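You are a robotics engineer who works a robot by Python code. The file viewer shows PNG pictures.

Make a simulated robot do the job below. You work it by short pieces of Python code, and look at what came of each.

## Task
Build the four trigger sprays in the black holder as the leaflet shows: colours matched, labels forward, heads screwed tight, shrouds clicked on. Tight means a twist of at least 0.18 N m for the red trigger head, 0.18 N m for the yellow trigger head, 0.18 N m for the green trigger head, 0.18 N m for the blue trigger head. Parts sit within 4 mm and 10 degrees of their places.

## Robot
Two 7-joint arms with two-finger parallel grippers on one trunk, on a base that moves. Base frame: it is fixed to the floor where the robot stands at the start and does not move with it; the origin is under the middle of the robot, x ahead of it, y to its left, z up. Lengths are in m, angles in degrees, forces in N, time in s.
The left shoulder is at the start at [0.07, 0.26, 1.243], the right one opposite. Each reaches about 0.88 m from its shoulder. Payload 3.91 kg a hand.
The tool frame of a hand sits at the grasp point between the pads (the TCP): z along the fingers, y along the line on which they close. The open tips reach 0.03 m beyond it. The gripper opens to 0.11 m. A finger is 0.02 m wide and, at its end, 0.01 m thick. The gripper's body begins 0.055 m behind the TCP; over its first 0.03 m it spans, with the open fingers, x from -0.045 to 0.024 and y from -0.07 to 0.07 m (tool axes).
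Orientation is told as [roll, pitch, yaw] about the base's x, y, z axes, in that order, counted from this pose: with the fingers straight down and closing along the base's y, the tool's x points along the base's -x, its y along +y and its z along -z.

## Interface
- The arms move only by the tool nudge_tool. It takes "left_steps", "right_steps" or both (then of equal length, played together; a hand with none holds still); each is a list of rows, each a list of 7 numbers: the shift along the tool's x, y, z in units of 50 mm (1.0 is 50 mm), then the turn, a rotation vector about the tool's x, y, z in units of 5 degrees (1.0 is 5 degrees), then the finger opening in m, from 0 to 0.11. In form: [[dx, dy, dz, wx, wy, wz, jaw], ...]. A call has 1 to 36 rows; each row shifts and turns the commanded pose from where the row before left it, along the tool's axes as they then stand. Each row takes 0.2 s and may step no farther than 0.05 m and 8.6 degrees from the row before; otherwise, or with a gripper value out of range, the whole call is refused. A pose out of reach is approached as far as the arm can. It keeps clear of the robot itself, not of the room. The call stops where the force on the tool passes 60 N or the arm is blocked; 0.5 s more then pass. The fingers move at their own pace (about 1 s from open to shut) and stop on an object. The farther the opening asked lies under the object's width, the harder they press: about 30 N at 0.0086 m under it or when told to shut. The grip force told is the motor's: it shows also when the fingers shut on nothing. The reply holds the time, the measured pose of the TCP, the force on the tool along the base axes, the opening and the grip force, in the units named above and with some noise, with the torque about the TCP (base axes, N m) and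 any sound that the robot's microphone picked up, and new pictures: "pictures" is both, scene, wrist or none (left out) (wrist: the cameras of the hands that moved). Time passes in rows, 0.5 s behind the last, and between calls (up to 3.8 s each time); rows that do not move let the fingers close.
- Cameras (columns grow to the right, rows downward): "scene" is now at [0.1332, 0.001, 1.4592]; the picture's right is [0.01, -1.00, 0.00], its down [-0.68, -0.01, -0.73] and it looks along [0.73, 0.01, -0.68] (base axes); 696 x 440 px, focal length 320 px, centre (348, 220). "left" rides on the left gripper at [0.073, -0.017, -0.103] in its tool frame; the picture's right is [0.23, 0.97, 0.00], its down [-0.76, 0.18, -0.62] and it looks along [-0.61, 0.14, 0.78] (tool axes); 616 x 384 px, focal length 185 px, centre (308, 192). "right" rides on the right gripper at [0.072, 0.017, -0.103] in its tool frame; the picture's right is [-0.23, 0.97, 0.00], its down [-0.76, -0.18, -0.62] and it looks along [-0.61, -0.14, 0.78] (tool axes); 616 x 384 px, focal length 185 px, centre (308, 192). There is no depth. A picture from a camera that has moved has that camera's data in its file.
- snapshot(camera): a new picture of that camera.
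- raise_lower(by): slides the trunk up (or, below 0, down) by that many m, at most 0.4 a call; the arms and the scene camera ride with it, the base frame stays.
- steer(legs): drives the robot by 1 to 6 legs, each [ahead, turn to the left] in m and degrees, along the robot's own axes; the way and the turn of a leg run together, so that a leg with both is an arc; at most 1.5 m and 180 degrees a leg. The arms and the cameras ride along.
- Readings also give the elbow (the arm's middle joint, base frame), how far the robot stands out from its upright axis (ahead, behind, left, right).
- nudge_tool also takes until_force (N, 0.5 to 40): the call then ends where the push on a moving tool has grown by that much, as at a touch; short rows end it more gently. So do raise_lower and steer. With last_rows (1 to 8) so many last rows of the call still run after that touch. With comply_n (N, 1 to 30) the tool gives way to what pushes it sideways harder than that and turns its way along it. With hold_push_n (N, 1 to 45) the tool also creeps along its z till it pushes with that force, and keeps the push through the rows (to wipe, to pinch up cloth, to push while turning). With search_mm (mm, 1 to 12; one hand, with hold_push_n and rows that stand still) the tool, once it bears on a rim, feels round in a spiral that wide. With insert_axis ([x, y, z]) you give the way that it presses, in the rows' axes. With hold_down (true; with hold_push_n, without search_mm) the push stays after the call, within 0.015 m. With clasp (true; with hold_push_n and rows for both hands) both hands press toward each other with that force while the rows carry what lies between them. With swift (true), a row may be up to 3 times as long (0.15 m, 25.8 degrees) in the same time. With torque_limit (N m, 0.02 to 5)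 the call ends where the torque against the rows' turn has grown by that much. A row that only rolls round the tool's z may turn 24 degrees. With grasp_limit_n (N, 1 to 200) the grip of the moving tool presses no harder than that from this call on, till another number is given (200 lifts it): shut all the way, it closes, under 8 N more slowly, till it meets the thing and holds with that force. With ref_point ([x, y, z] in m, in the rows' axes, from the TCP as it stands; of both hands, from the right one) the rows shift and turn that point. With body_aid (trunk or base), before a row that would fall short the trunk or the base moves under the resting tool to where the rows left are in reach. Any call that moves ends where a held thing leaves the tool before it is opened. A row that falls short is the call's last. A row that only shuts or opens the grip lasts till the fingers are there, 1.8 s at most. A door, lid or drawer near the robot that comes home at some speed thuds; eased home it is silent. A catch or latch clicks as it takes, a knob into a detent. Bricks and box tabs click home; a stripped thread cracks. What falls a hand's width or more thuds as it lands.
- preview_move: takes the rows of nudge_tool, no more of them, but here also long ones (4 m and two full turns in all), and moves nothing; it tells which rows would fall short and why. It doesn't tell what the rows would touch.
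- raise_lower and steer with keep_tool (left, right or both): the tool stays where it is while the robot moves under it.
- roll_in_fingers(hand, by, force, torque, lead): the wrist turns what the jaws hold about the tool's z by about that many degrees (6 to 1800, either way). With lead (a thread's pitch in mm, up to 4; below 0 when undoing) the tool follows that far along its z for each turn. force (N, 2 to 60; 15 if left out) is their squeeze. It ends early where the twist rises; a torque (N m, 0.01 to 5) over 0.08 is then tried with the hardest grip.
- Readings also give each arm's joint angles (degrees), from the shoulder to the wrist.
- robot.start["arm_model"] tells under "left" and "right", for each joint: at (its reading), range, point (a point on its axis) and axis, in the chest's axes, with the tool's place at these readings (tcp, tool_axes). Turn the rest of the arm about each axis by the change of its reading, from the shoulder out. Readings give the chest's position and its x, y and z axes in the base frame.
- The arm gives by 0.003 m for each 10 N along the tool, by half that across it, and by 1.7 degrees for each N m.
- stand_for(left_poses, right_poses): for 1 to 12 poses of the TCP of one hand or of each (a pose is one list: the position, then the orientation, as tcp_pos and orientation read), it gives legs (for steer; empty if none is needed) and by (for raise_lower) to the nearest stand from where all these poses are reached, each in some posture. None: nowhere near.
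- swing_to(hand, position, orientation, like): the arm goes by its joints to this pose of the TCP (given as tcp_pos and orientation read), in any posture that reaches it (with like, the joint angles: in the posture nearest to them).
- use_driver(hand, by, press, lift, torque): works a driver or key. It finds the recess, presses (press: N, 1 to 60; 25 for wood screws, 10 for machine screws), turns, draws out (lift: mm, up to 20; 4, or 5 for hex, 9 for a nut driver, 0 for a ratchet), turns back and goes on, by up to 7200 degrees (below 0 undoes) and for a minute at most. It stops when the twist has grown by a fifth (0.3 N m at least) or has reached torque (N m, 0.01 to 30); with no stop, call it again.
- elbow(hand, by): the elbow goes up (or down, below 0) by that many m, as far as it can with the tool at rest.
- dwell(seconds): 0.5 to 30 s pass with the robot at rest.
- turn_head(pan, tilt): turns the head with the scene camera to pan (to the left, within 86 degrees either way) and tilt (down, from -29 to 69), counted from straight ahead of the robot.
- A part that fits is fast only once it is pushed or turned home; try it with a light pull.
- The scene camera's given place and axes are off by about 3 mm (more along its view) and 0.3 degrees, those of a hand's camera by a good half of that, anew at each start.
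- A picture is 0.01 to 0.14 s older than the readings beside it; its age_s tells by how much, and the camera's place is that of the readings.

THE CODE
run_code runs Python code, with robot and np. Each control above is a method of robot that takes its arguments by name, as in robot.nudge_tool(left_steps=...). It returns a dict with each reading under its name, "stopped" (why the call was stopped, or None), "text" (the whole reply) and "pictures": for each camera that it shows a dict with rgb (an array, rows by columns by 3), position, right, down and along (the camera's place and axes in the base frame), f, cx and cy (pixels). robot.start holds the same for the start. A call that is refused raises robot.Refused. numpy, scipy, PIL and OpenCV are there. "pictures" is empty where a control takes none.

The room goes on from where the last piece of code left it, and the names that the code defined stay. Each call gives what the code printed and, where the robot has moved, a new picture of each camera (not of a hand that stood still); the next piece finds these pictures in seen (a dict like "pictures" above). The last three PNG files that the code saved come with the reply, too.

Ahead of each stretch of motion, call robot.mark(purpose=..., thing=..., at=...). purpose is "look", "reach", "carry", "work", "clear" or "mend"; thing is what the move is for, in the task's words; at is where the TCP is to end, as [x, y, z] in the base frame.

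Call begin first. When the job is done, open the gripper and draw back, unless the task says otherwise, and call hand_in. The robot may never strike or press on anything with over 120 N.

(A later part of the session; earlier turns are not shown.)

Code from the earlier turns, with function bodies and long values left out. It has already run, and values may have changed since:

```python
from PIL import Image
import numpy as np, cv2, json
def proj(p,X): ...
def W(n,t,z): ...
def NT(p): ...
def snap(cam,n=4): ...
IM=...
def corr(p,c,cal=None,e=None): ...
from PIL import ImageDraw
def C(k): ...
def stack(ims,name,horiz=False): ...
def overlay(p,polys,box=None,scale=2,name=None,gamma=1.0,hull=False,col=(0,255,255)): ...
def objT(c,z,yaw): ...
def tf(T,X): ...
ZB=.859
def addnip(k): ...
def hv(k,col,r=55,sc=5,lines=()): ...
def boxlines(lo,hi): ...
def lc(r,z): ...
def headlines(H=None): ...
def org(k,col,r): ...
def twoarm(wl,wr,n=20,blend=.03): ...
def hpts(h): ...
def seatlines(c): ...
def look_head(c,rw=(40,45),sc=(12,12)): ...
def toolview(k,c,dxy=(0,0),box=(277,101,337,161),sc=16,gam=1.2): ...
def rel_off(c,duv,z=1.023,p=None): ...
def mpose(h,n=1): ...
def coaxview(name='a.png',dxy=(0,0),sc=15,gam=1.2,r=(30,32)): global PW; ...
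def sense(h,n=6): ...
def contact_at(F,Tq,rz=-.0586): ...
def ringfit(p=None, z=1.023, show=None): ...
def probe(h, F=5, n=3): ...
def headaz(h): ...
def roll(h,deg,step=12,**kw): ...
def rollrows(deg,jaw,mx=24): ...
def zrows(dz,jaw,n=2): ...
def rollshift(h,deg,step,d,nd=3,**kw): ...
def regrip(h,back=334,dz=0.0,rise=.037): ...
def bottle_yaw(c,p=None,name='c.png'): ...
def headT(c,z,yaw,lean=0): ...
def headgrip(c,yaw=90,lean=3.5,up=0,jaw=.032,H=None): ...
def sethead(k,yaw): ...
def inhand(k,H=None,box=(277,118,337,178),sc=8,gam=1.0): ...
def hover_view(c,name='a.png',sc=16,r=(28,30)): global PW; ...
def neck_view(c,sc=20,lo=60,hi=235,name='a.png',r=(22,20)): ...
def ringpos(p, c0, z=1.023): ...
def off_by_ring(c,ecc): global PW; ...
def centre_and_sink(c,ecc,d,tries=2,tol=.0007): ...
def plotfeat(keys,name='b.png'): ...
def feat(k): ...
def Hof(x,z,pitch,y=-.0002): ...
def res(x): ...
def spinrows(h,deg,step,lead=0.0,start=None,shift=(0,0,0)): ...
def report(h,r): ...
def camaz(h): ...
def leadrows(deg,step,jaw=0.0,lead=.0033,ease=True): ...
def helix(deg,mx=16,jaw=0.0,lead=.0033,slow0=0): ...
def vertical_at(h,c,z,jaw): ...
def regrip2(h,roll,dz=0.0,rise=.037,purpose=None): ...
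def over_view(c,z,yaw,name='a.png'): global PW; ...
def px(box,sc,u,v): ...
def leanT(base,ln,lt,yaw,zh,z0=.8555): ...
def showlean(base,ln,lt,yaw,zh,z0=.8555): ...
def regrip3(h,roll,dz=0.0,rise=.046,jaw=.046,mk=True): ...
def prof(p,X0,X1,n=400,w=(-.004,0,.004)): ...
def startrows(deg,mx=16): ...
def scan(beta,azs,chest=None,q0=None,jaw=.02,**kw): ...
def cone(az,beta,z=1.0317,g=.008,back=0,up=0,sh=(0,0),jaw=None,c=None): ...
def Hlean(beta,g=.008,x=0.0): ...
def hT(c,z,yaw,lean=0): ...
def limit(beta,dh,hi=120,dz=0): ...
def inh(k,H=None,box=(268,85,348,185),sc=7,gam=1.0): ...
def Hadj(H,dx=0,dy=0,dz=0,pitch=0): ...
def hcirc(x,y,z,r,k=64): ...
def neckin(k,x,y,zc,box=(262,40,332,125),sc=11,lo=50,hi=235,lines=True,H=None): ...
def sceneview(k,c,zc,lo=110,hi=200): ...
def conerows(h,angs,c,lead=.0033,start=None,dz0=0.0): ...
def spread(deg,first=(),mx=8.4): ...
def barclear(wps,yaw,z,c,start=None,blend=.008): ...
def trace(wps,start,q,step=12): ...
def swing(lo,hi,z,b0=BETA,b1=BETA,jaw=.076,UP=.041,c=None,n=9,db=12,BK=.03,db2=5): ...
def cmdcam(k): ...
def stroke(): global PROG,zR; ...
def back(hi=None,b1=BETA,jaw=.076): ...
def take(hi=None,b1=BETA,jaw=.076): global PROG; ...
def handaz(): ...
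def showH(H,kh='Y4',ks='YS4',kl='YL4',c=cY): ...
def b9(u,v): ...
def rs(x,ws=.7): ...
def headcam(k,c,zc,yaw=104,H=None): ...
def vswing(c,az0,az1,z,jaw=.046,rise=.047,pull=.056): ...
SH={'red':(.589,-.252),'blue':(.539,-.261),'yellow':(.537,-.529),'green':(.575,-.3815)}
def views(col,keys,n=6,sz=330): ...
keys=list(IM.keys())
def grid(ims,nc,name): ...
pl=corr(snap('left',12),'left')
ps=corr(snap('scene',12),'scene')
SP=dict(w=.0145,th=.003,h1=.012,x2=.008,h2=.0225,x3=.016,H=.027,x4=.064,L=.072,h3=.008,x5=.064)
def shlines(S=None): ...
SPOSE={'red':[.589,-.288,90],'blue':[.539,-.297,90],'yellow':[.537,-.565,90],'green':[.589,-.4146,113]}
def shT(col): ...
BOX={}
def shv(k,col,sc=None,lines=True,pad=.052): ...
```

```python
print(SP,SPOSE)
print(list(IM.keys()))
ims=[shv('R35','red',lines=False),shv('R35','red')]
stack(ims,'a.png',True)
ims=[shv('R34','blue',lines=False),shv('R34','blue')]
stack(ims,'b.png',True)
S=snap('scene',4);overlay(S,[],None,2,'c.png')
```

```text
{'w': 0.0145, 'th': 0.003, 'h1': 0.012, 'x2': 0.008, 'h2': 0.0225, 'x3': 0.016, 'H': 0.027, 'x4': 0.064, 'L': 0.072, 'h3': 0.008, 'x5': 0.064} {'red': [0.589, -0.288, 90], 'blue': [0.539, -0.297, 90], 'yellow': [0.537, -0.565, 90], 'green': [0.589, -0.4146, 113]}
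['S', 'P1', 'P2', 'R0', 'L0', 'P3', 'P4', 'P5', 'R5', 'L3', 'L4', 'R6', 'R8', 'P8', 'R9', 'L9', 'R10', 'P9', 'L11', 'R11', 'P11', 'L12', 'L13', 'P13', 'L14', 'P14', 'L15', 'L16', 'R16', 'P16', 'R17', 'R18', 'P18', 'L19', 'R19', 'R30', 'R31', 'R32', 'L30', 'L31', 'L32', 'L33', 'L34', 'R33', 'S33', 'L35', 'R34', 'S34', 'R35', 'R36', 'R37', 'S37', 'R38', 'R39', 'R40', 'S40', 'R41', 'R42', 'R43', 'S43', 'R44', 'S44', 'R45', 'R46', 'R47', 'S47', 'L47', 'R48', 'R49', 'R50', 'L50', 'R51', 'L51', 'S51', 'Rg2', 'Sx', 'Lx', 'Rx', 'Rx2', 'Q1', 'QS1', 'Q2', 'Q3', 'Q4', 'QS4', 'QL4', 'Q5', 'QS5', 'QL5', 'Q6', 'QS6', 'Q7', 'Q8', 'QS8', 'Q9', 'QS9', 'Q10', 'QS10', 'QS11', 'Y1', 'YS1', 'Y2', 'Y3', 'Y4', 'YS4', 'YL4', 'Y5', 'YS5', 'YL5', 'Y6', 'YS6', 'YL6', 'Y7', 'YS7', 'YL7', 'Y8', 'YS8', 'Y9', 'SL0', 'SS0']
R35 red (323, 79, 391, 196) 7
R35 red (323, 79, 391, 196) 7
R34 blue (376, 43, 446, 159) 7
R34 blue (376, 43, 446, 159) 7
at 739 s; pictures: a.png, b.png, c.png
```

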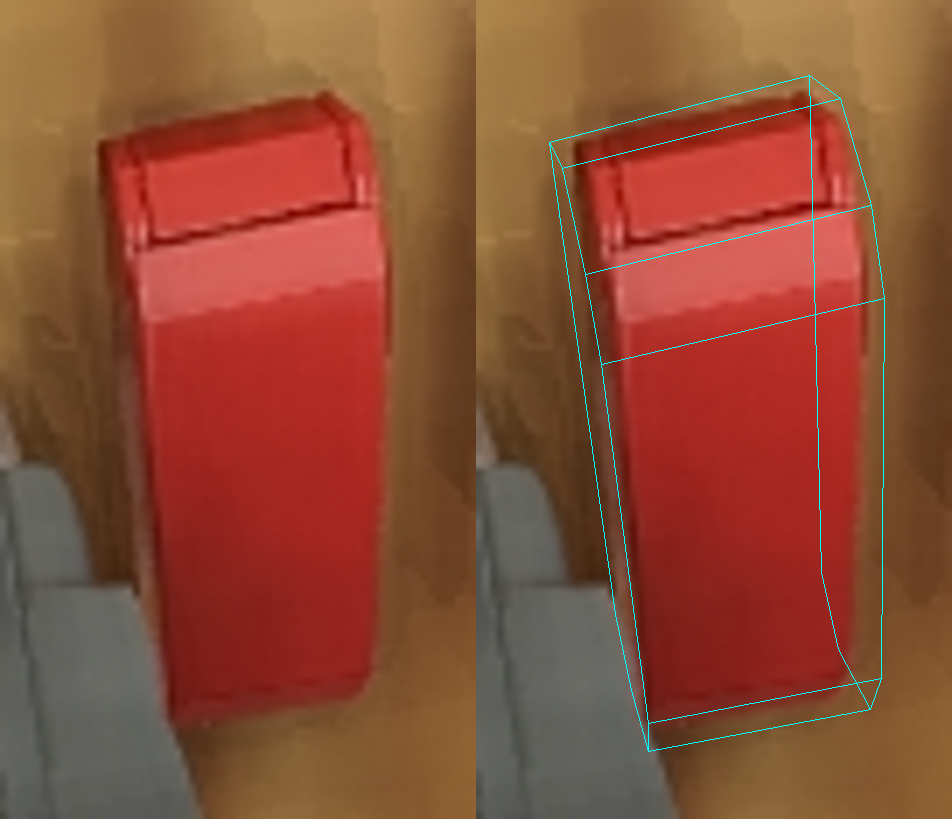

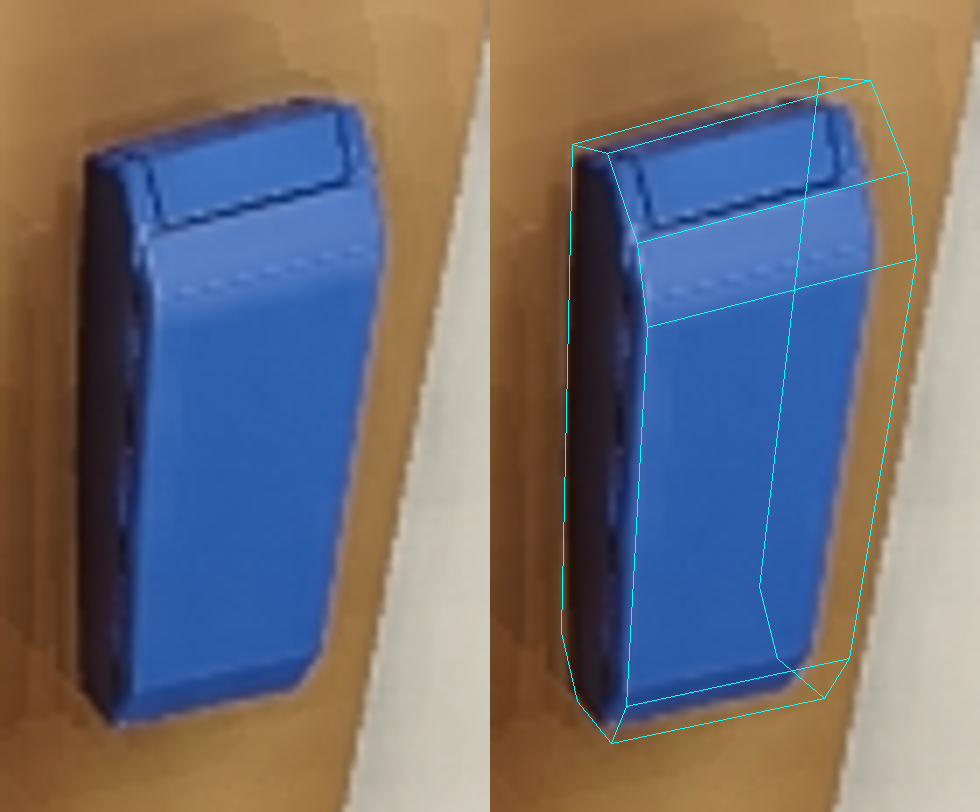

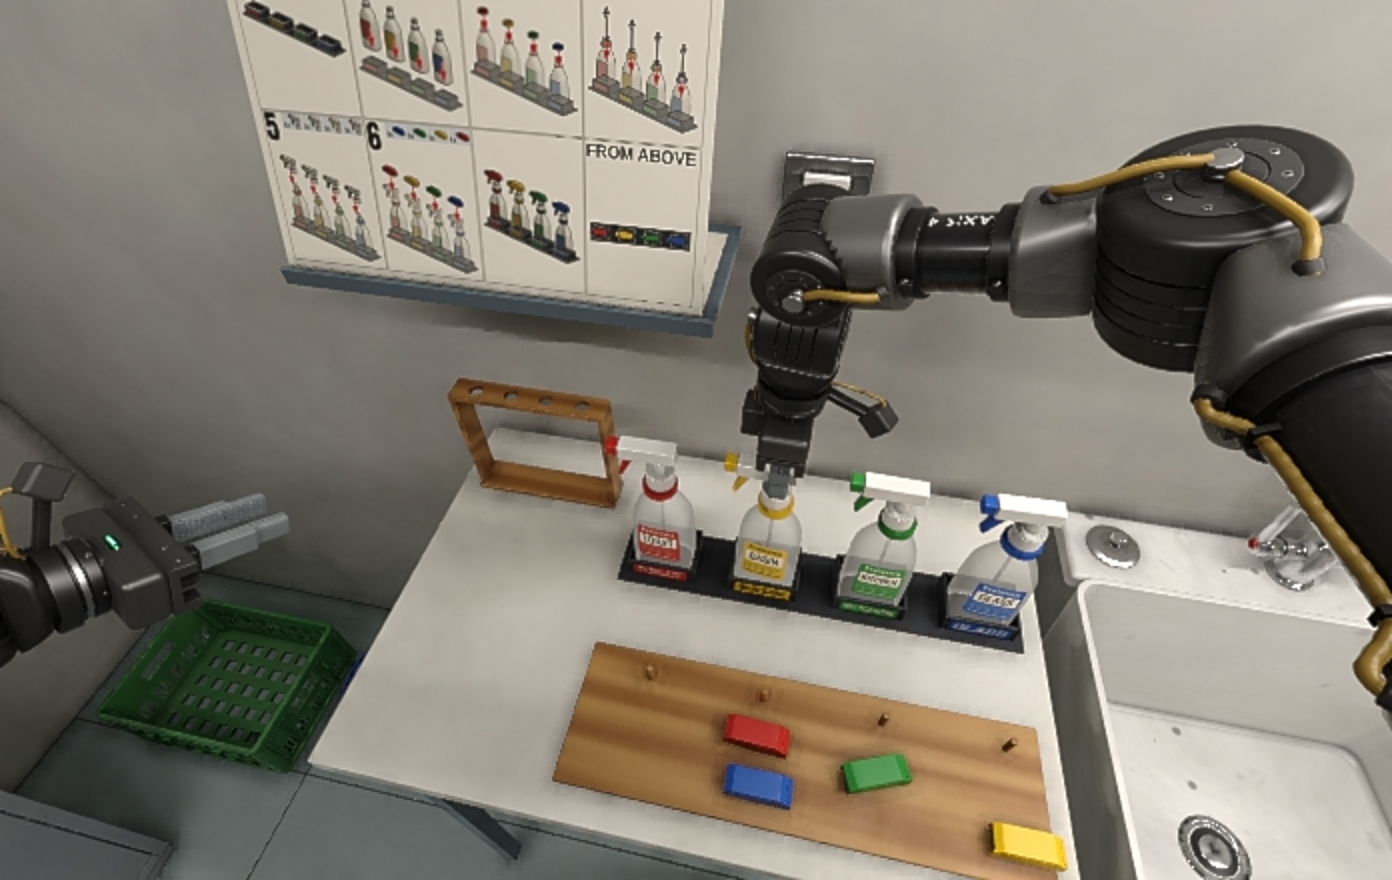

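```python
def vis(col):
    out=[]
    X=tf(shT(col),np.array([[.036,0,.013]]))[0]
    for k in IM:
        try: p=C(k)
        except Exception as e: continue
        d=X-p['position'];z=d@p['along']
        if z<0.05: continue
        uv=proj(p,X);H_,W_=p['rgb'].shape[:2]
        if 15<uv[0]<W_-15 and 15<uv[1]<H_-15:
            dl=shT(col)[:3,:3].T@(-d)
            out.append((round(p['f']/z/1000,2),k,np.round(dl,3).tolist(),np.round(uv).tolist()))
    return sorted(out,reverse=True)
for col in SPOSE:
    print(col)
    for o in vis(col)[:14]: print('  ',o)
```

```text
red
   (np.float64(1.17), 'R35', [-0.075, -0.027, 0.149], [358.0, 144.0])
   (np.float64(1.05), 'R19', [0.11, 0.009, 0.153], [376.0, 206.0])
   (np.float64(1.01), 'R34', [-0.075, -0.03, 0.183], [354.0, 128.0])
   (np.float64(0.88), 'R31', [0.239, 0.02, 0.136], [419.0, 304.0])
   (np.float64(0.79), 'Y2', [-0.201, -0.029, 0.152], [368.0, 244.0])
   (np.float64(0.79), 'R30', [0.238, 0.023, 0.167], [410.0, 280.0])
   (np.float64(0.76), 'Y8', [-0.098, -0.221, 0.291], [454.0, 27.0])
   (np.float64(0.75), 'Y7', [-0.096, -0.221, 0.304], [450.0, 21.0])
   (np.float64(0.75), 'R9', [0.135, -0.169, 0.298], [468.0, 318.0])
   (np.float64(0.74), 'Y6', [-0.097, -0.221, 0.309], [447.0, 20.0])
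   (np.float64(0.72), 'Y1', [-0.197, -0.029, 0.186], [362.0, 222.0])
   (np.float64(0.7), 'Y5', [-0.101, -0.222, 0.329], [441.0, 18.0])
   (np.float64(0.69), 'Y3', [-0.201, -0.029, 0.197], [360.0, 218.0])
   (np.float64(0.6), 'L15', [0.342, -0.16, 0.185], [264.0, 354.0])
blue
   (np.float64(1.28), 'R35', [-0.066, -0.077, 0.149], [422.0, 119.0])
   (np.float64(1.08), 'R34', [-0.066, -0.08, 0.183], [408.0, 106.0])
   (np.float64(0.96), 'R19', [0.119, -0.041, 0.153], [332.0, 231.0])
   (np.float64(0.84), 'Y2', [-0.192, -0.079, 0.152], [410.0, 234.0])
   (np.float64(0.82), 'R31', [0.248, -0.03, 0.136], [378.0, 317.0])
   (np.float64(0.77), 'Y8', [-0.089, -0.271, 0.291], [495.0, 19.0])
   (np.float64(0.77), 'R9', [0.144, -0.219, 0.298], [488.0, 359.0])
   (np.float64(0.75), 'Y1', [-0.188, -0.079, 0.186], [400.0, 212.0])
   (np.float64(0.74), 'R30', [0.247, -0.027, 0.167], [373.0, 293.0])
   (np.float64(0.72), 'Y3', [-0.192, -0.079, 0.197], [396.0, 208.0])
   (np.float64(0.6), 'Y4', [-0.051, -0.262, 0.354], [465.0, 84.0])
   (np.float64(0.58), 'P9', [0.03, 0.181, 0.58], [386.0, 369.0])
   (np.float64(0.58), 'P8', [0.03, 0.182, 0.579], [386.0, 368.0])
   (np.float64(0.58), 'P5', [0.009, 0.18, 0.579], [358.0, 364.0])
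yellow
   (np.float64(1.63), 'Q2', [-0.122, -0.077, 0.059], [445.0, 84.0])
   (np.float64(1.57), 'Q3', [-0.123, -0.077, 0.104], [428.0, 19.0])
   (np.float64(1.3), 'Q1', [-0.149, -0.077, 0.094], [415.0, 63.0])
   (np.float64(0.98), 'R16', [0.111, -0.008, 0.158], [342.0, 218.0])
   (np.float64(0.9), 'R11', [0.093, -0.022, 0.192], [361.0, 190.0])
   (np.float64(0.63), 'Rx', [-0.051, -0.269, 0.313], [474.0, 107.0])
   (np.float64(0.62), 'R19', [0.387, -0.043, 0.153], [399.0, 350.0])
   (np.float64(0.62), 'P9', [0.298, 0.179, 0.58], [552.0, 404.0])
   (np.float64(0.62), 'P8', [0.298, 0.18, 0.579], [552.0, 404.0])
   (np.float64(0.61), 'R33', [-0.201, -0.144, 0.201], [254.0, 168.0])
   (np.float64(0.59), 'S33', [0.297, 0.18, 0.622], [540.0, 409.0])
   (np.float64(0.59), 'R10', [0.228, -0.133, 0.327], [433.0, 301.0])
   (np.float64(0.59), 'P5', [0.277, 0.178, 0.579], [516.0, 372.0])
   (np.float64(0.56), 'R37', [0.1, -0.268, 0.334], [163.0, 126.0])
green
   (np.float64(1.54), 'R16', [-0.022, 0.042, 0.158], [347.0, 22.0])
   (np.float64(1.19), 'R11', [-0.044, 0.036, 0.192], [292.0, 43.0])
   (np.float64(1.17), 'Y2', [-0.083, -0.012, 0.152], [378.0, 146.0])
   (np.float64(1.01), 'Y1', [-0.079, -0.014, 0.186], [369.0, 128.0])
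   (np.float64(0.96), 'Y3', [-0.082, -0.011, 0.197], [365.0, 128.0])
   (np.float64(0.81), 'R9', [0.172, -0.272, 0.298], [586.0, 319.0])
   (np.float64(0.8), 'R19', [0.219, -0.098, 0.153], [398.0, 290.0])
   (np.float64(0.7), 'R31', [0.341, -0.139, 0.136], [426.0, 359.0])
   (np.float64(0.7), 'Q2', [-0.264, 0.069, 0.059], [357.0, 155.0])
   (np.float64(0.69), 'Q3', [-0.264, 0.07, 0.104], [351.0, 126.0])
   (np.float64(0.64), 'R30', [0.342, -0.136, 0.167], [418.0, 334.0])
   (np.float64(0.63), 'Q1', [-0.288, 0.08, 0.094], [351.0, 138.0])
   (np.float64(0.58), 'P8', [0.223, 0.142, 0.579], [457.0, 361.0])
   (np.float64(0.57), 'R10', [0.037, -0.119, 0.327], [357.0, 248.0])
at 739 s; pictures: none, as the robot has not moved
```

```python
stack([shv('Q2','yellow',sc=9,lines=False),shv('Q3','yellow',sc=9,lines=False)],'a.png',True)
stack([shv('R19','red',sc=10,lines=False),shv('R19','blue',sc=10,lines=False)],'b.png',True)
stack([shv('R31','red',sc=12,lines=False),shv('R31','blue',sc=12,lines=False)],'c.png',True)
```

```text
Q2 yellow (389, -18, 542, 138) 9
Q3 yellow (377, -107, 513, 86) 9
R19 red (337, 155, 413, 248) 10
R19 blue (292, 185, 367, 269) 10
R31 red (386, 264, 453, 339) 12
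R31 blue (345, 280, 408, 350) 12
at 739 s; pictures: b.png, c.png
```

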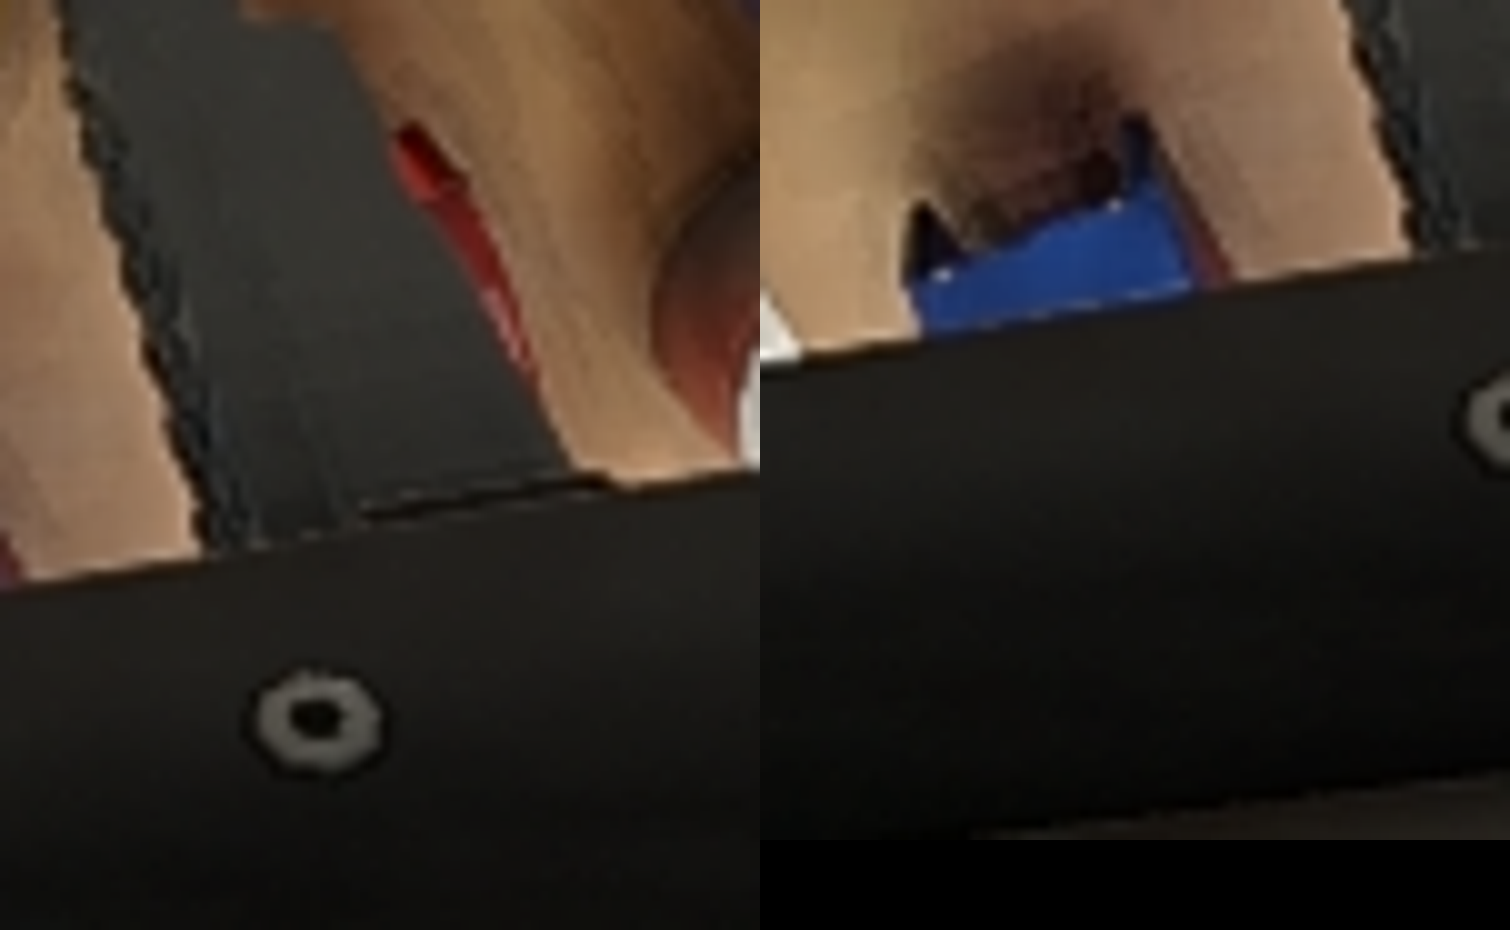

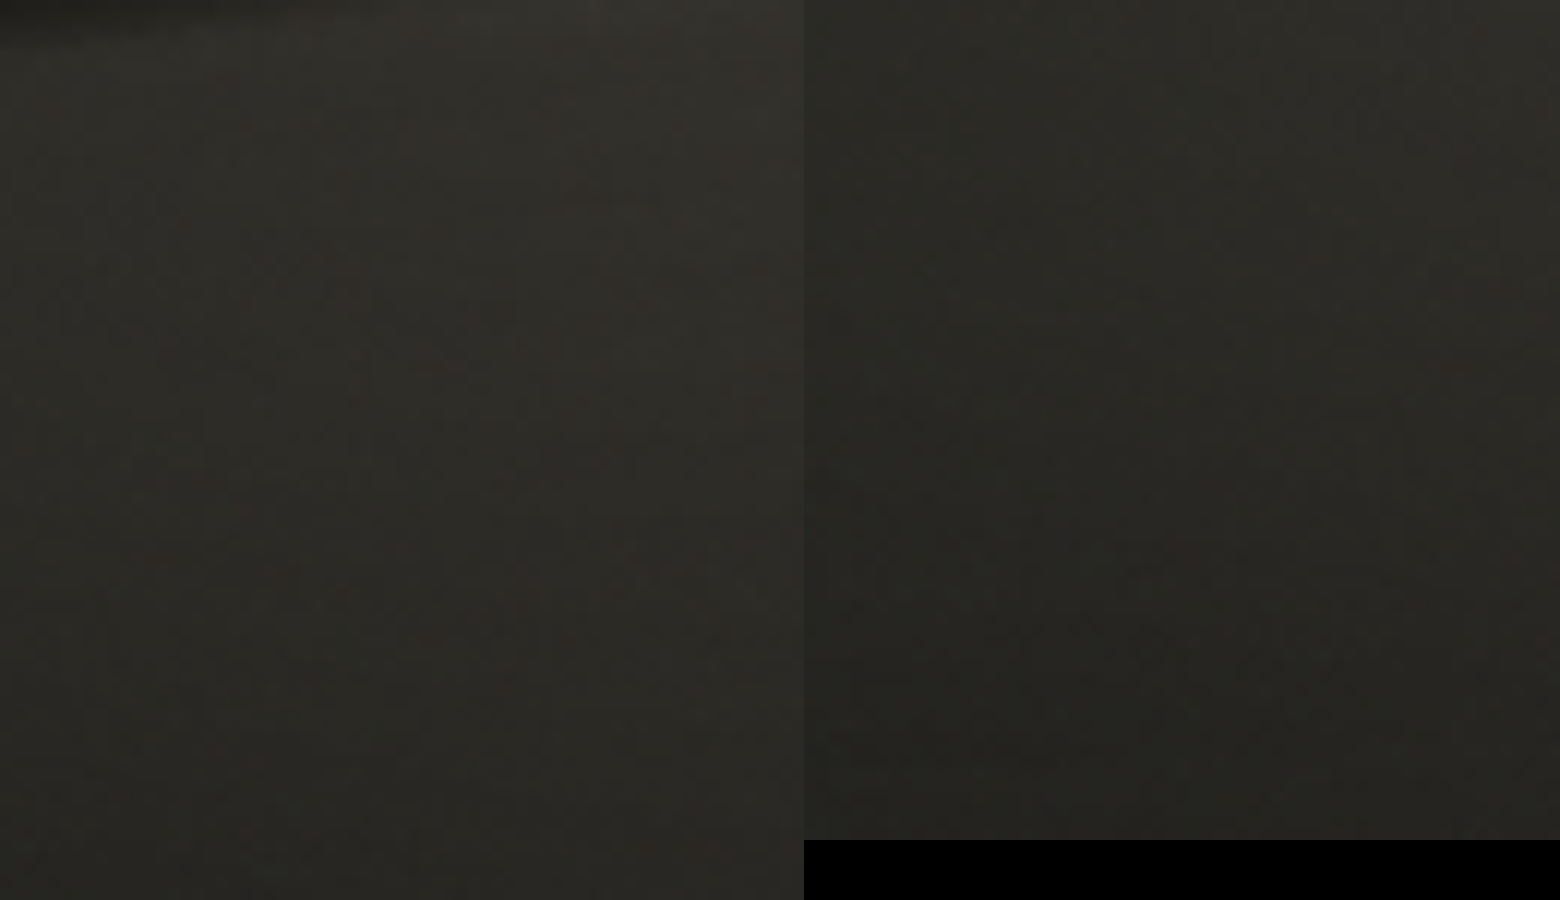

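```python
BOX[('Q2','yellow')]=(389,0,542,138)
stack([shv('Q2','yellow',sc=6,lines=False),shv('Q1','yellow',sc=6,lines=False)],'a.png',True)
stack([shv('Y2','green',sc=8,lines=False),shv('Y2','green',sc=8)],'b.png',True)
stack([shv('R11','green',sc=8,lines=False),shv('R16','green',sc=8,lines=False)],'c.png',True)
```

```text
Q2 yellow (389, 0, 542, 138) 6
Q1 yellow (372, -21, 477, 113) 6
Y2 green (330, 83, 424, 198) 8
Y2 green (330, 83, 424, 198) 8
R11 green (232, -17, 348, 92) 8
R16 green (280, -86, 404, 98) 8
at 739 s; pictures: a.png, b.png, c.png
```

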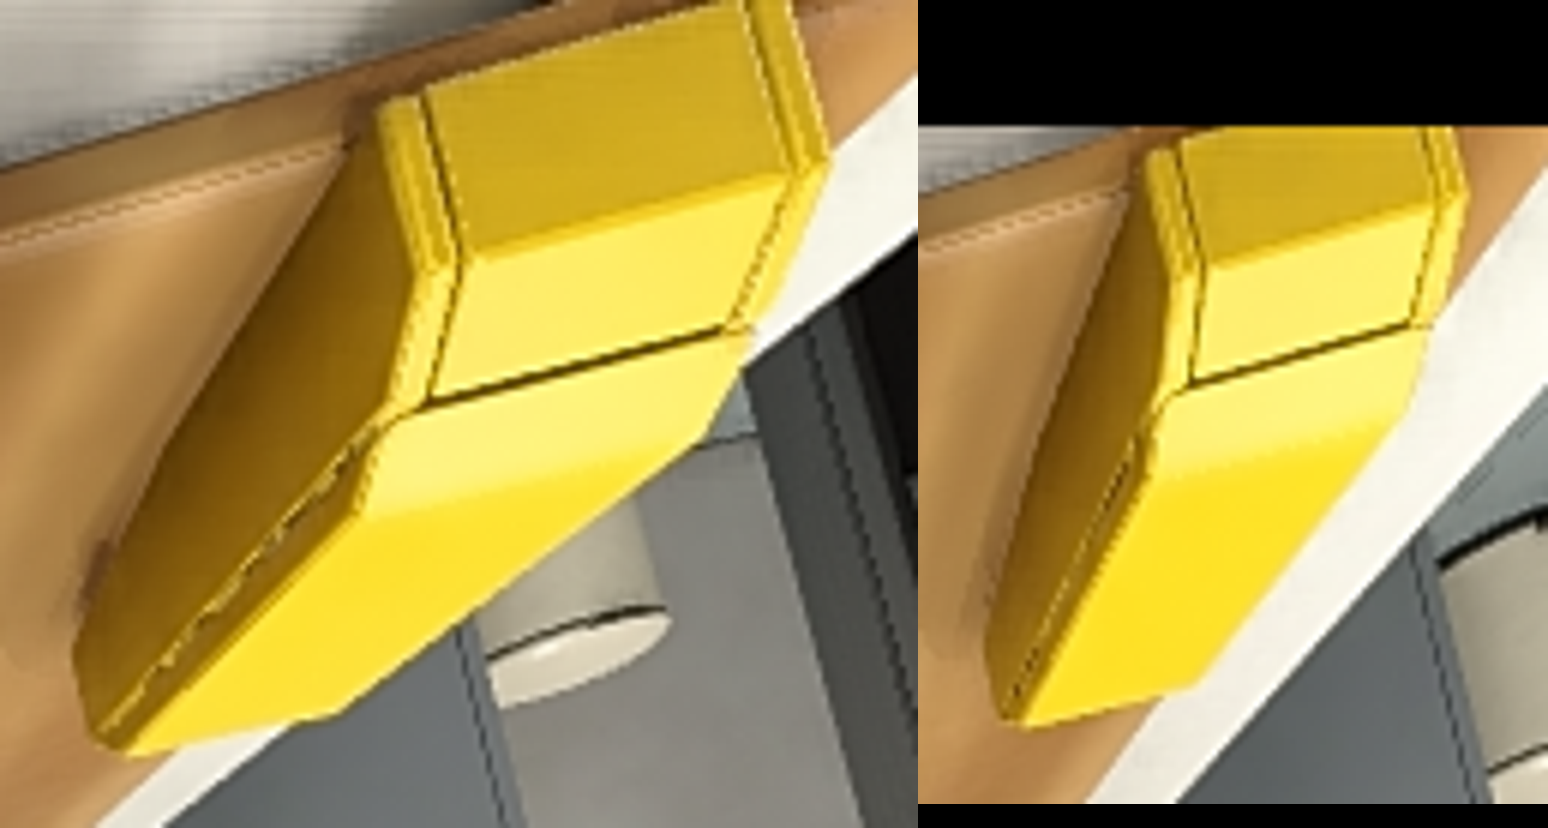

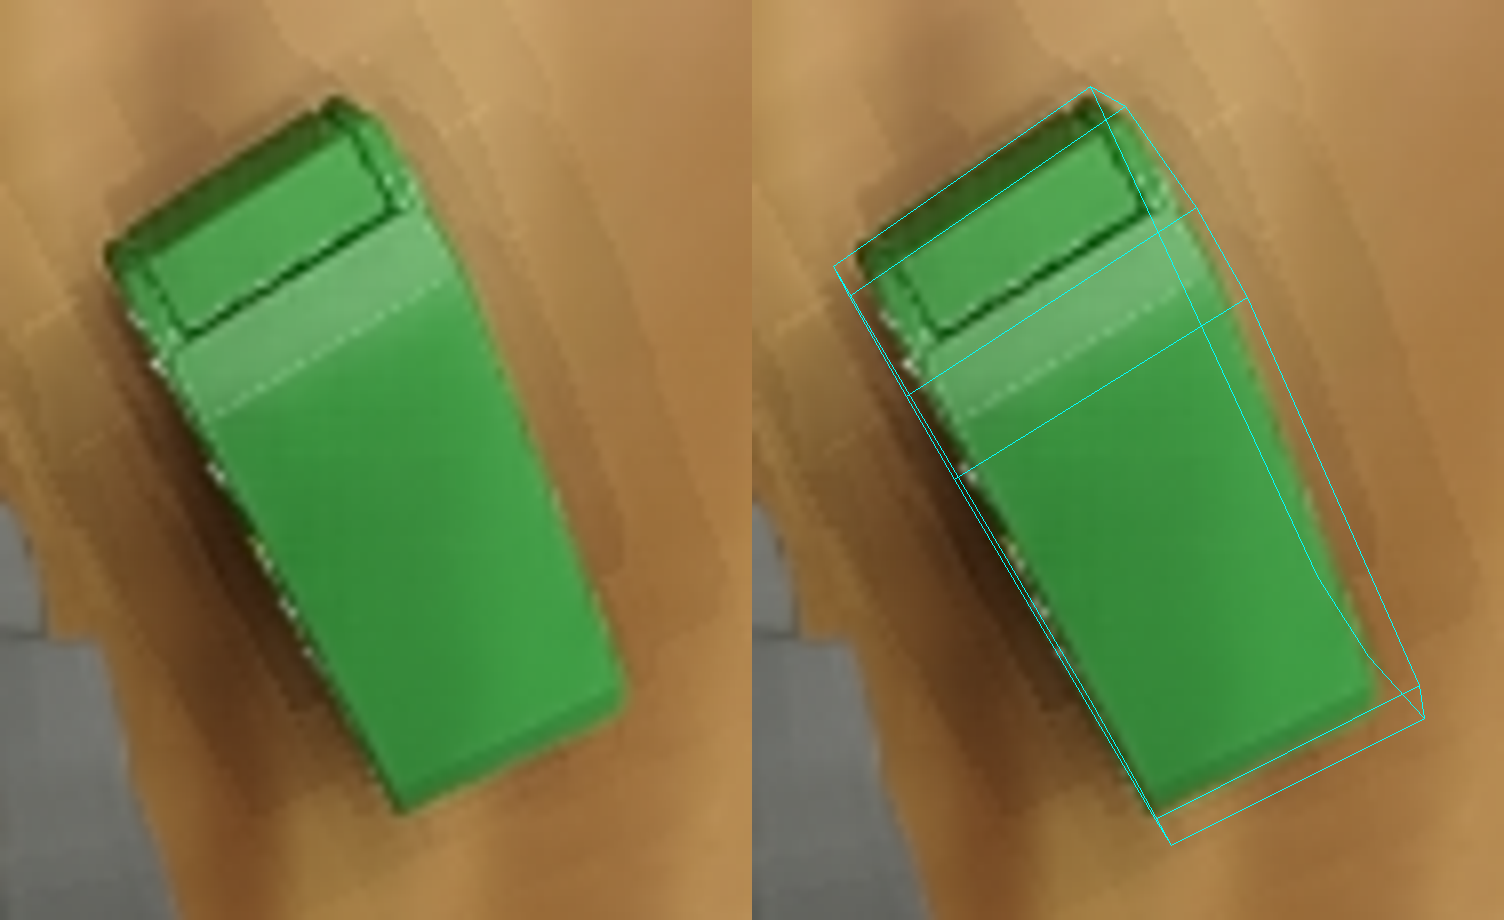

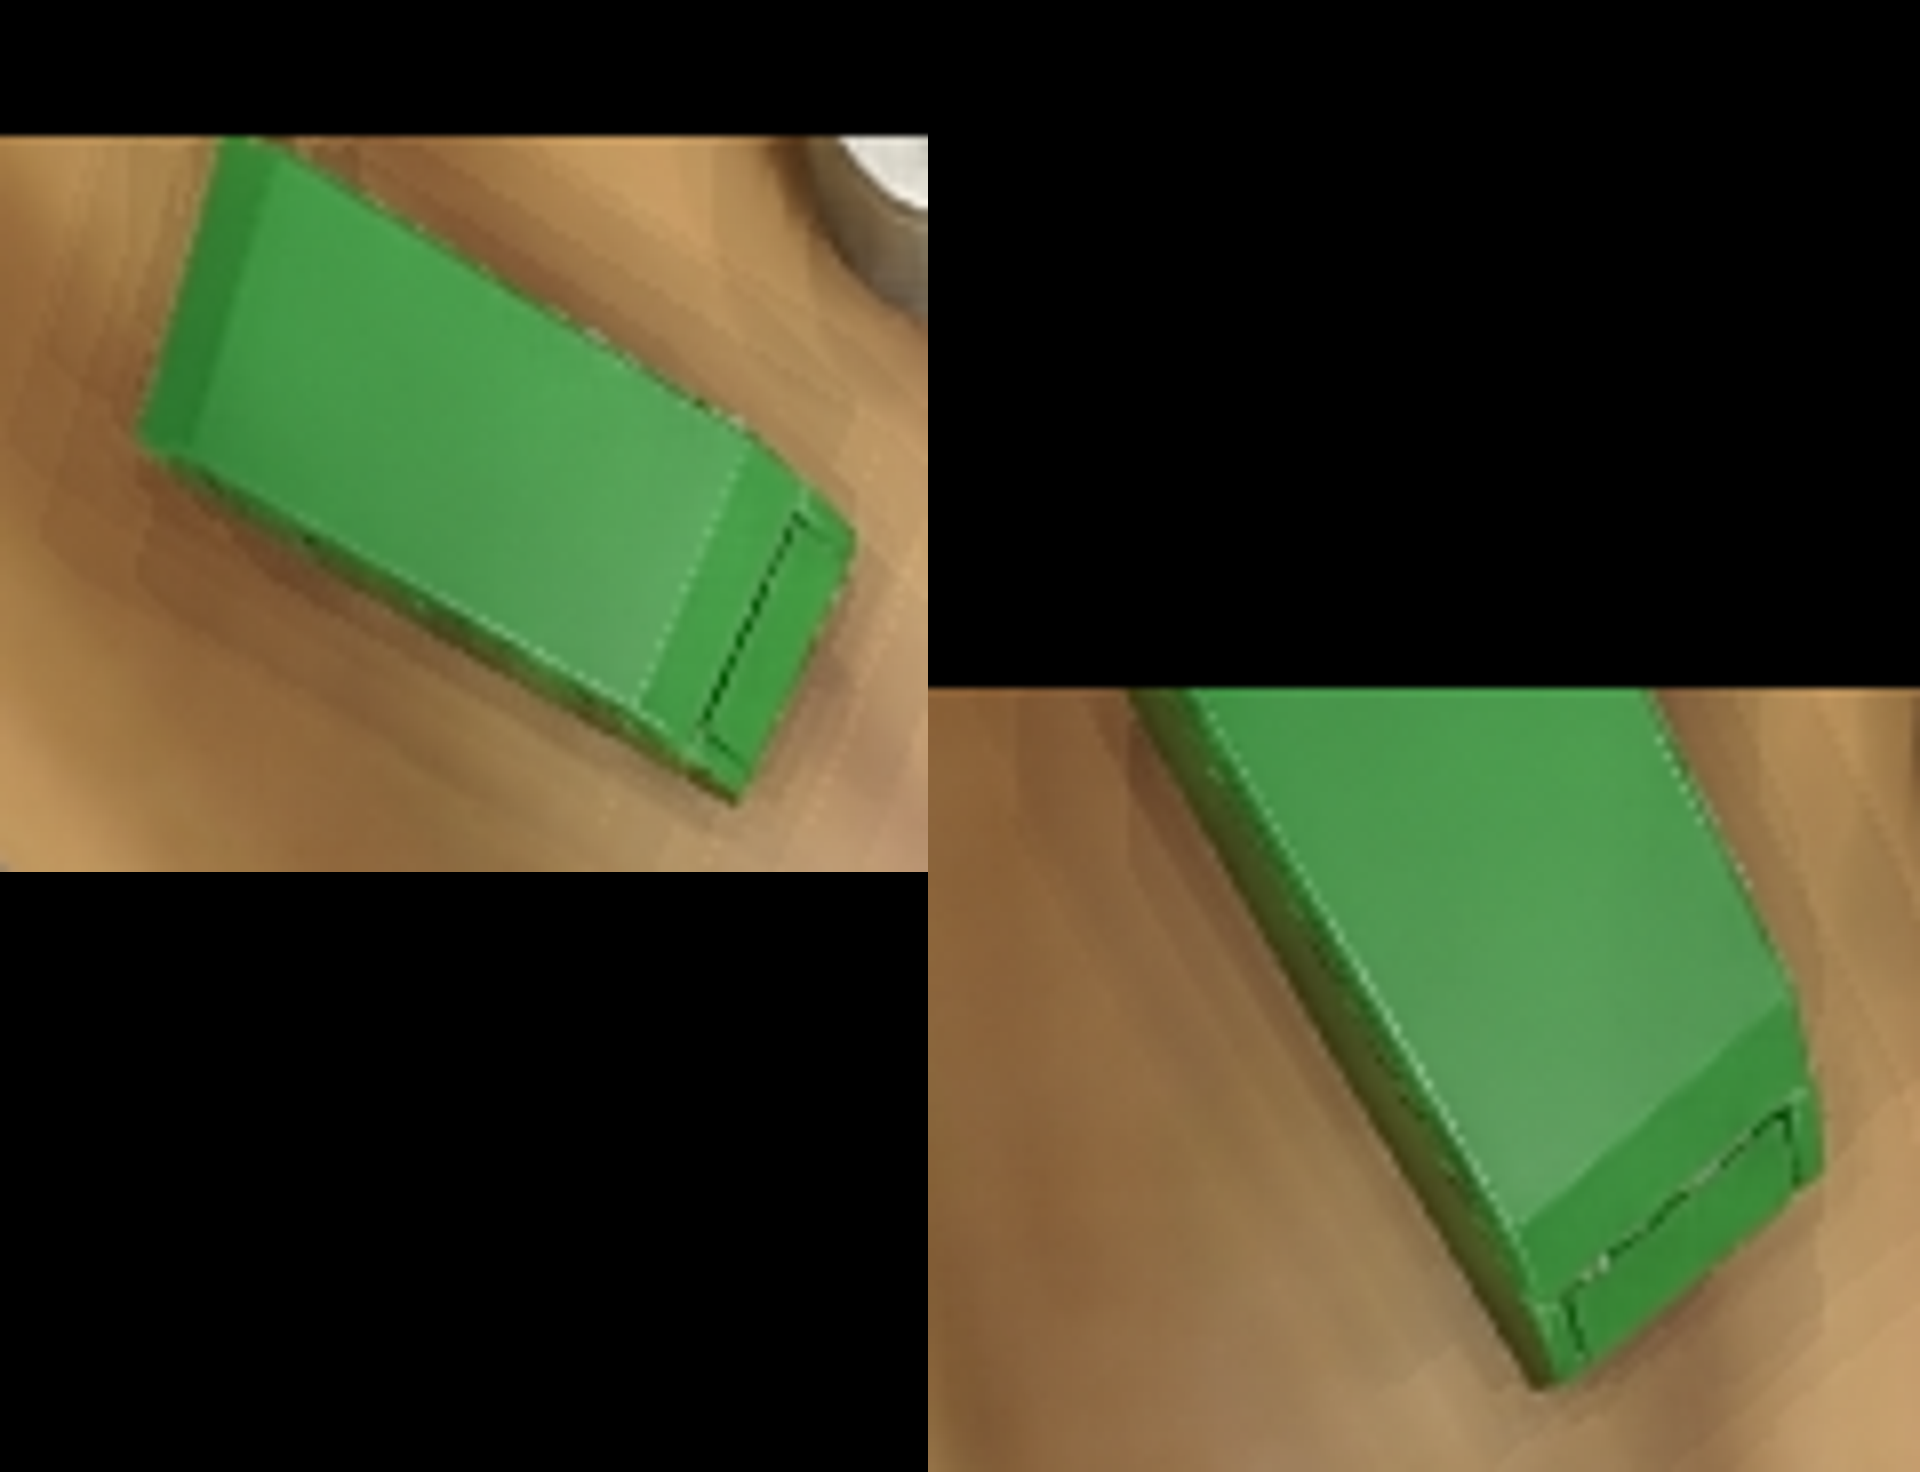

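```python
from scipy.optimize import least_squares
obs={('Q2','yellow',(389,0),6):{'A-':(380,102),'Ai-':(424,92),'Ai+':(745,0),'Bi-':(465,258),'Bi+':(793,170),'B-':(420,272),'B+':(830,160),'Ci-':(428,404),'Ci+':(726,326),'D-':(360,520),'D+':(705,432),'E-':(130,755),'E+':(335,712),'G-':(115,550),'K-':(75,660)},
('Q1','yellow',(372,-21),6):{'A-':(1148-918,152),'Bi-':(1205-918,265),'Bi+':(1438-918,203),'Ci-':(1192-918,383),'Ci+':(1412-918,323),'D-':(1153-918,475),'D+':(1405-918,412),'E-':(1030-918,725),'E+':(1195-918,686)},
('Y2','green',(330,83),8):{'A-':(105,250),'A+':(338,95),'Bi-':(147,268),'Bi+':(352,130),'Ci-':(190,338),'Ci+':(400,208),'D-':(212,418),'D+':(460,272),'E-':(392,790),'E+':(622,680),'F-':(402,815),'F+':(625,708)},
('R11','green',(232,-17),8):{'Ci+':(703,728),'Ci-':(797,512),'D+':(637,705),'D-':(752,440),'E+':(190,452),'E-':(283,155),'F+':(140,435),'B-':(855,545),'A+':(738,805)},
('R16','green',(280,-86),8):{'Ci+':(637,1298),'Ci-':(860,1105),'D+':(592,1225),'D-':(862,995),'B-':(897,1170),'A+':(607,1390)},
('R35','red',(323,79),7):{'A-':(100,145),'A+':(327,92),'Bi-':(140,165),'Bi+':(342,122),'Ci-':(150,245),'Ci+':(357,203),'D-':(145,323),'D+':(383,277),'E+':(372,675),'F+':(365,692),'F-':(175,725)},
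('R34','blue',(376,43),7):{'A-':(86,157),'A+':(305,98),'Bi-':(147,165),'Bi+':(340,110),'Ci-':(163,228),'Ci+':(352,178),'D-':(157,298),'D+':(382,245),'E-':(132,700),'E+':(322,660),'F-':(122,725),'F+':(300,688)}}
names=['w','wi','wr','h1','x2','h2','x3','H','x4','H4','L','h5','x5','h3','x1']
x0=[.0135,.0105,.013,.012,.006,.021,.014,.026,.064,.026,.071,.022,.062,.008,0.0]
def mpt(S,nm):
    s=1 if nm[-1]=='+' else -1;k=nm[:-1]
    return {'A':(0,s*S['w'],0),'Ai':(0,s*S['wi'],0),'B':(S['x1'],s*S['w'],S['h1']),'Bi':(S['x1'],s*S['wi'],S['h1']),'Ci':(S['x2'],s*S['wi'],S['h2']),'D':(S['x3'],s*S['wr'],S['H']),'E':(S['x4'],s*S['wr'],S['H4']),'F':(S['L'],s*S['wr'],S['h5']),'G':(S['x5'],s*S['w'],0),'K':(S['L'],s*S['w'],S['h3'])}[k]
cols=['red','blue','yellow','green'];keys=list(obs)
def res(x,pr=False):
    S=dict(zip(names,x[:15]));r=[]
    for j,key in enumerate(keys):
        k,col,o,sc=key;i=cols.index(col);n,t,y=x[15+3*i:18+3*i];T=objT((n,t),ZB,y);p=C(k);off=x[27+3*j:30+3*j]
        e=[proj(p,tf(T,np.array([mpt(S,nm)]))[0]+off)-(np.array(o)+np.array(uv)/sc) for nm,uv in obs[key].items()]
        if pr: print(k,np.round(off*1000,1),np.round(np.sqrt(np.mean(np.square(e))),2))
        r+=list(np.ravel(e)/.5)+list(off/.001)
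    return np.array(r)
X0=np.r_[x0,np.ravel([SPOSE[c] for c in cols]),np.zeros(3*len(keys))]
sol=least_squares(res,X0,x_scale=np.r_[[.001]*15,[.001,.001,1]*4,[.001]*(3*len(keys))]);res(sol.x,True)
cov=np.linalg.inv(sol.jac.T@sol.jac)
print({k:(round(v*1000,1),round(np.sqrt(cov[i,i])*1000,1)) for i,(k,v) in enumerate(zip(names,sol.x[:15]))});print(sol.x[15:27].reshape(4,3).round(4))
SF=dict(zip(names,sol.x[:15]))
for i,c in enumerate(cols): SPOSE[c]=list(sol.x[15+3*i:18+3*i])
def shlines(S=None):
    S=S or SF;w,wr,wi=S['w'],S['wr'],S['wi']
    pr_=[(0,w,0),(S['x1'],w,S['h1']),(S['x2'],w,S['h2']),(S['x3'],wr,S['H']),(S['x4'],wr,S['H4']),(S['L'],wr,S['h5']),(S['L'],w,S['h3']),(S['x5'],w,0),(0,w,0)]
    L=[np.array([[x,s*y,z] for x,y,z in pr_]) for s in(1,-1)]
    L+=[np.array([[x,-y,z],[x,y,z]]) for x,y,z in pr_[:6]]
    return L
stack([shv('Q2','yellow',sc=5),shv('Y2','green',sc=6)],'a.png',True)
stack([shv('SS0',c,sc=9) for c in cols[:2]],'b.png',True)
stack([shv('SS0',c,sc=9) for c in cols[2:]],'c.png',True)
```

```text
Q2 [-0.3  0.3  1.8] 0.52
Q1 [ 0.3 -0.3  0.3] 0.33
Y2 [-0.6  0.8  0. ] 0.37
R11 [ 0.5 -1.2 -0.7] 0.36
R16 [ 0.1  0.4 -0.2] 0.43
R35 [ 0. -0.  0.] 0.28
R34 [-0.   0.   0.2] 0.29
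{'w': (np.float64(12.9), np.float64(0.1)), 'wi': (np.float64(10.4), np.float64(0.1)), 'wr': (np.float64(12.4), np.float64(0.1)), 'h1': (np.float64(13.1), np.float64(0.2)), 'x2': (np.float64(6.3), np.float64(0.1)), 'h2': (np.float64(19.5), np.float64(0.2)), 'x3': (np.float64(12.7), np.float64(0.2)), 'H': (np.float64(24.1), np.float64(0.2)), 'x4': (np.float64(62.8), np.float64(0.3)), 'H4': (np.float64(24.0), np.float64(0.3)), 'L': (np.float64(69.4), np.float64(0.5)), 'h5': (np.float64(19.6), np.float64(0.7)), 'x5': (np.float64(55.1), np.float64(0.6)), 'h3': (np.float64(7.4), np.float64(0.5)), 'x1': (np.float64(0.0), np.float64(0.1))}
[[  0.5878  -0.2869  88.1004]
 [  0.5402  -0.2956  89.7632]
 [  0.5377  -0.5651  90.0261]
 [  0.5879  -0.4159 110.5188]]
Q2 yellow (389, 0, 542, 138) 5
Y2 green (330, 83, 424, 198) 6
SS0 red (351, 347, 404, 389) 9
SS0 blue (351, 371, 406, 414) 9
SS0 yellow (484, 401, 543, 445) 9
SS0 green (410, 366, 466, 406) 9
at 739 s; pictures: a.png, b.png, c.png
```

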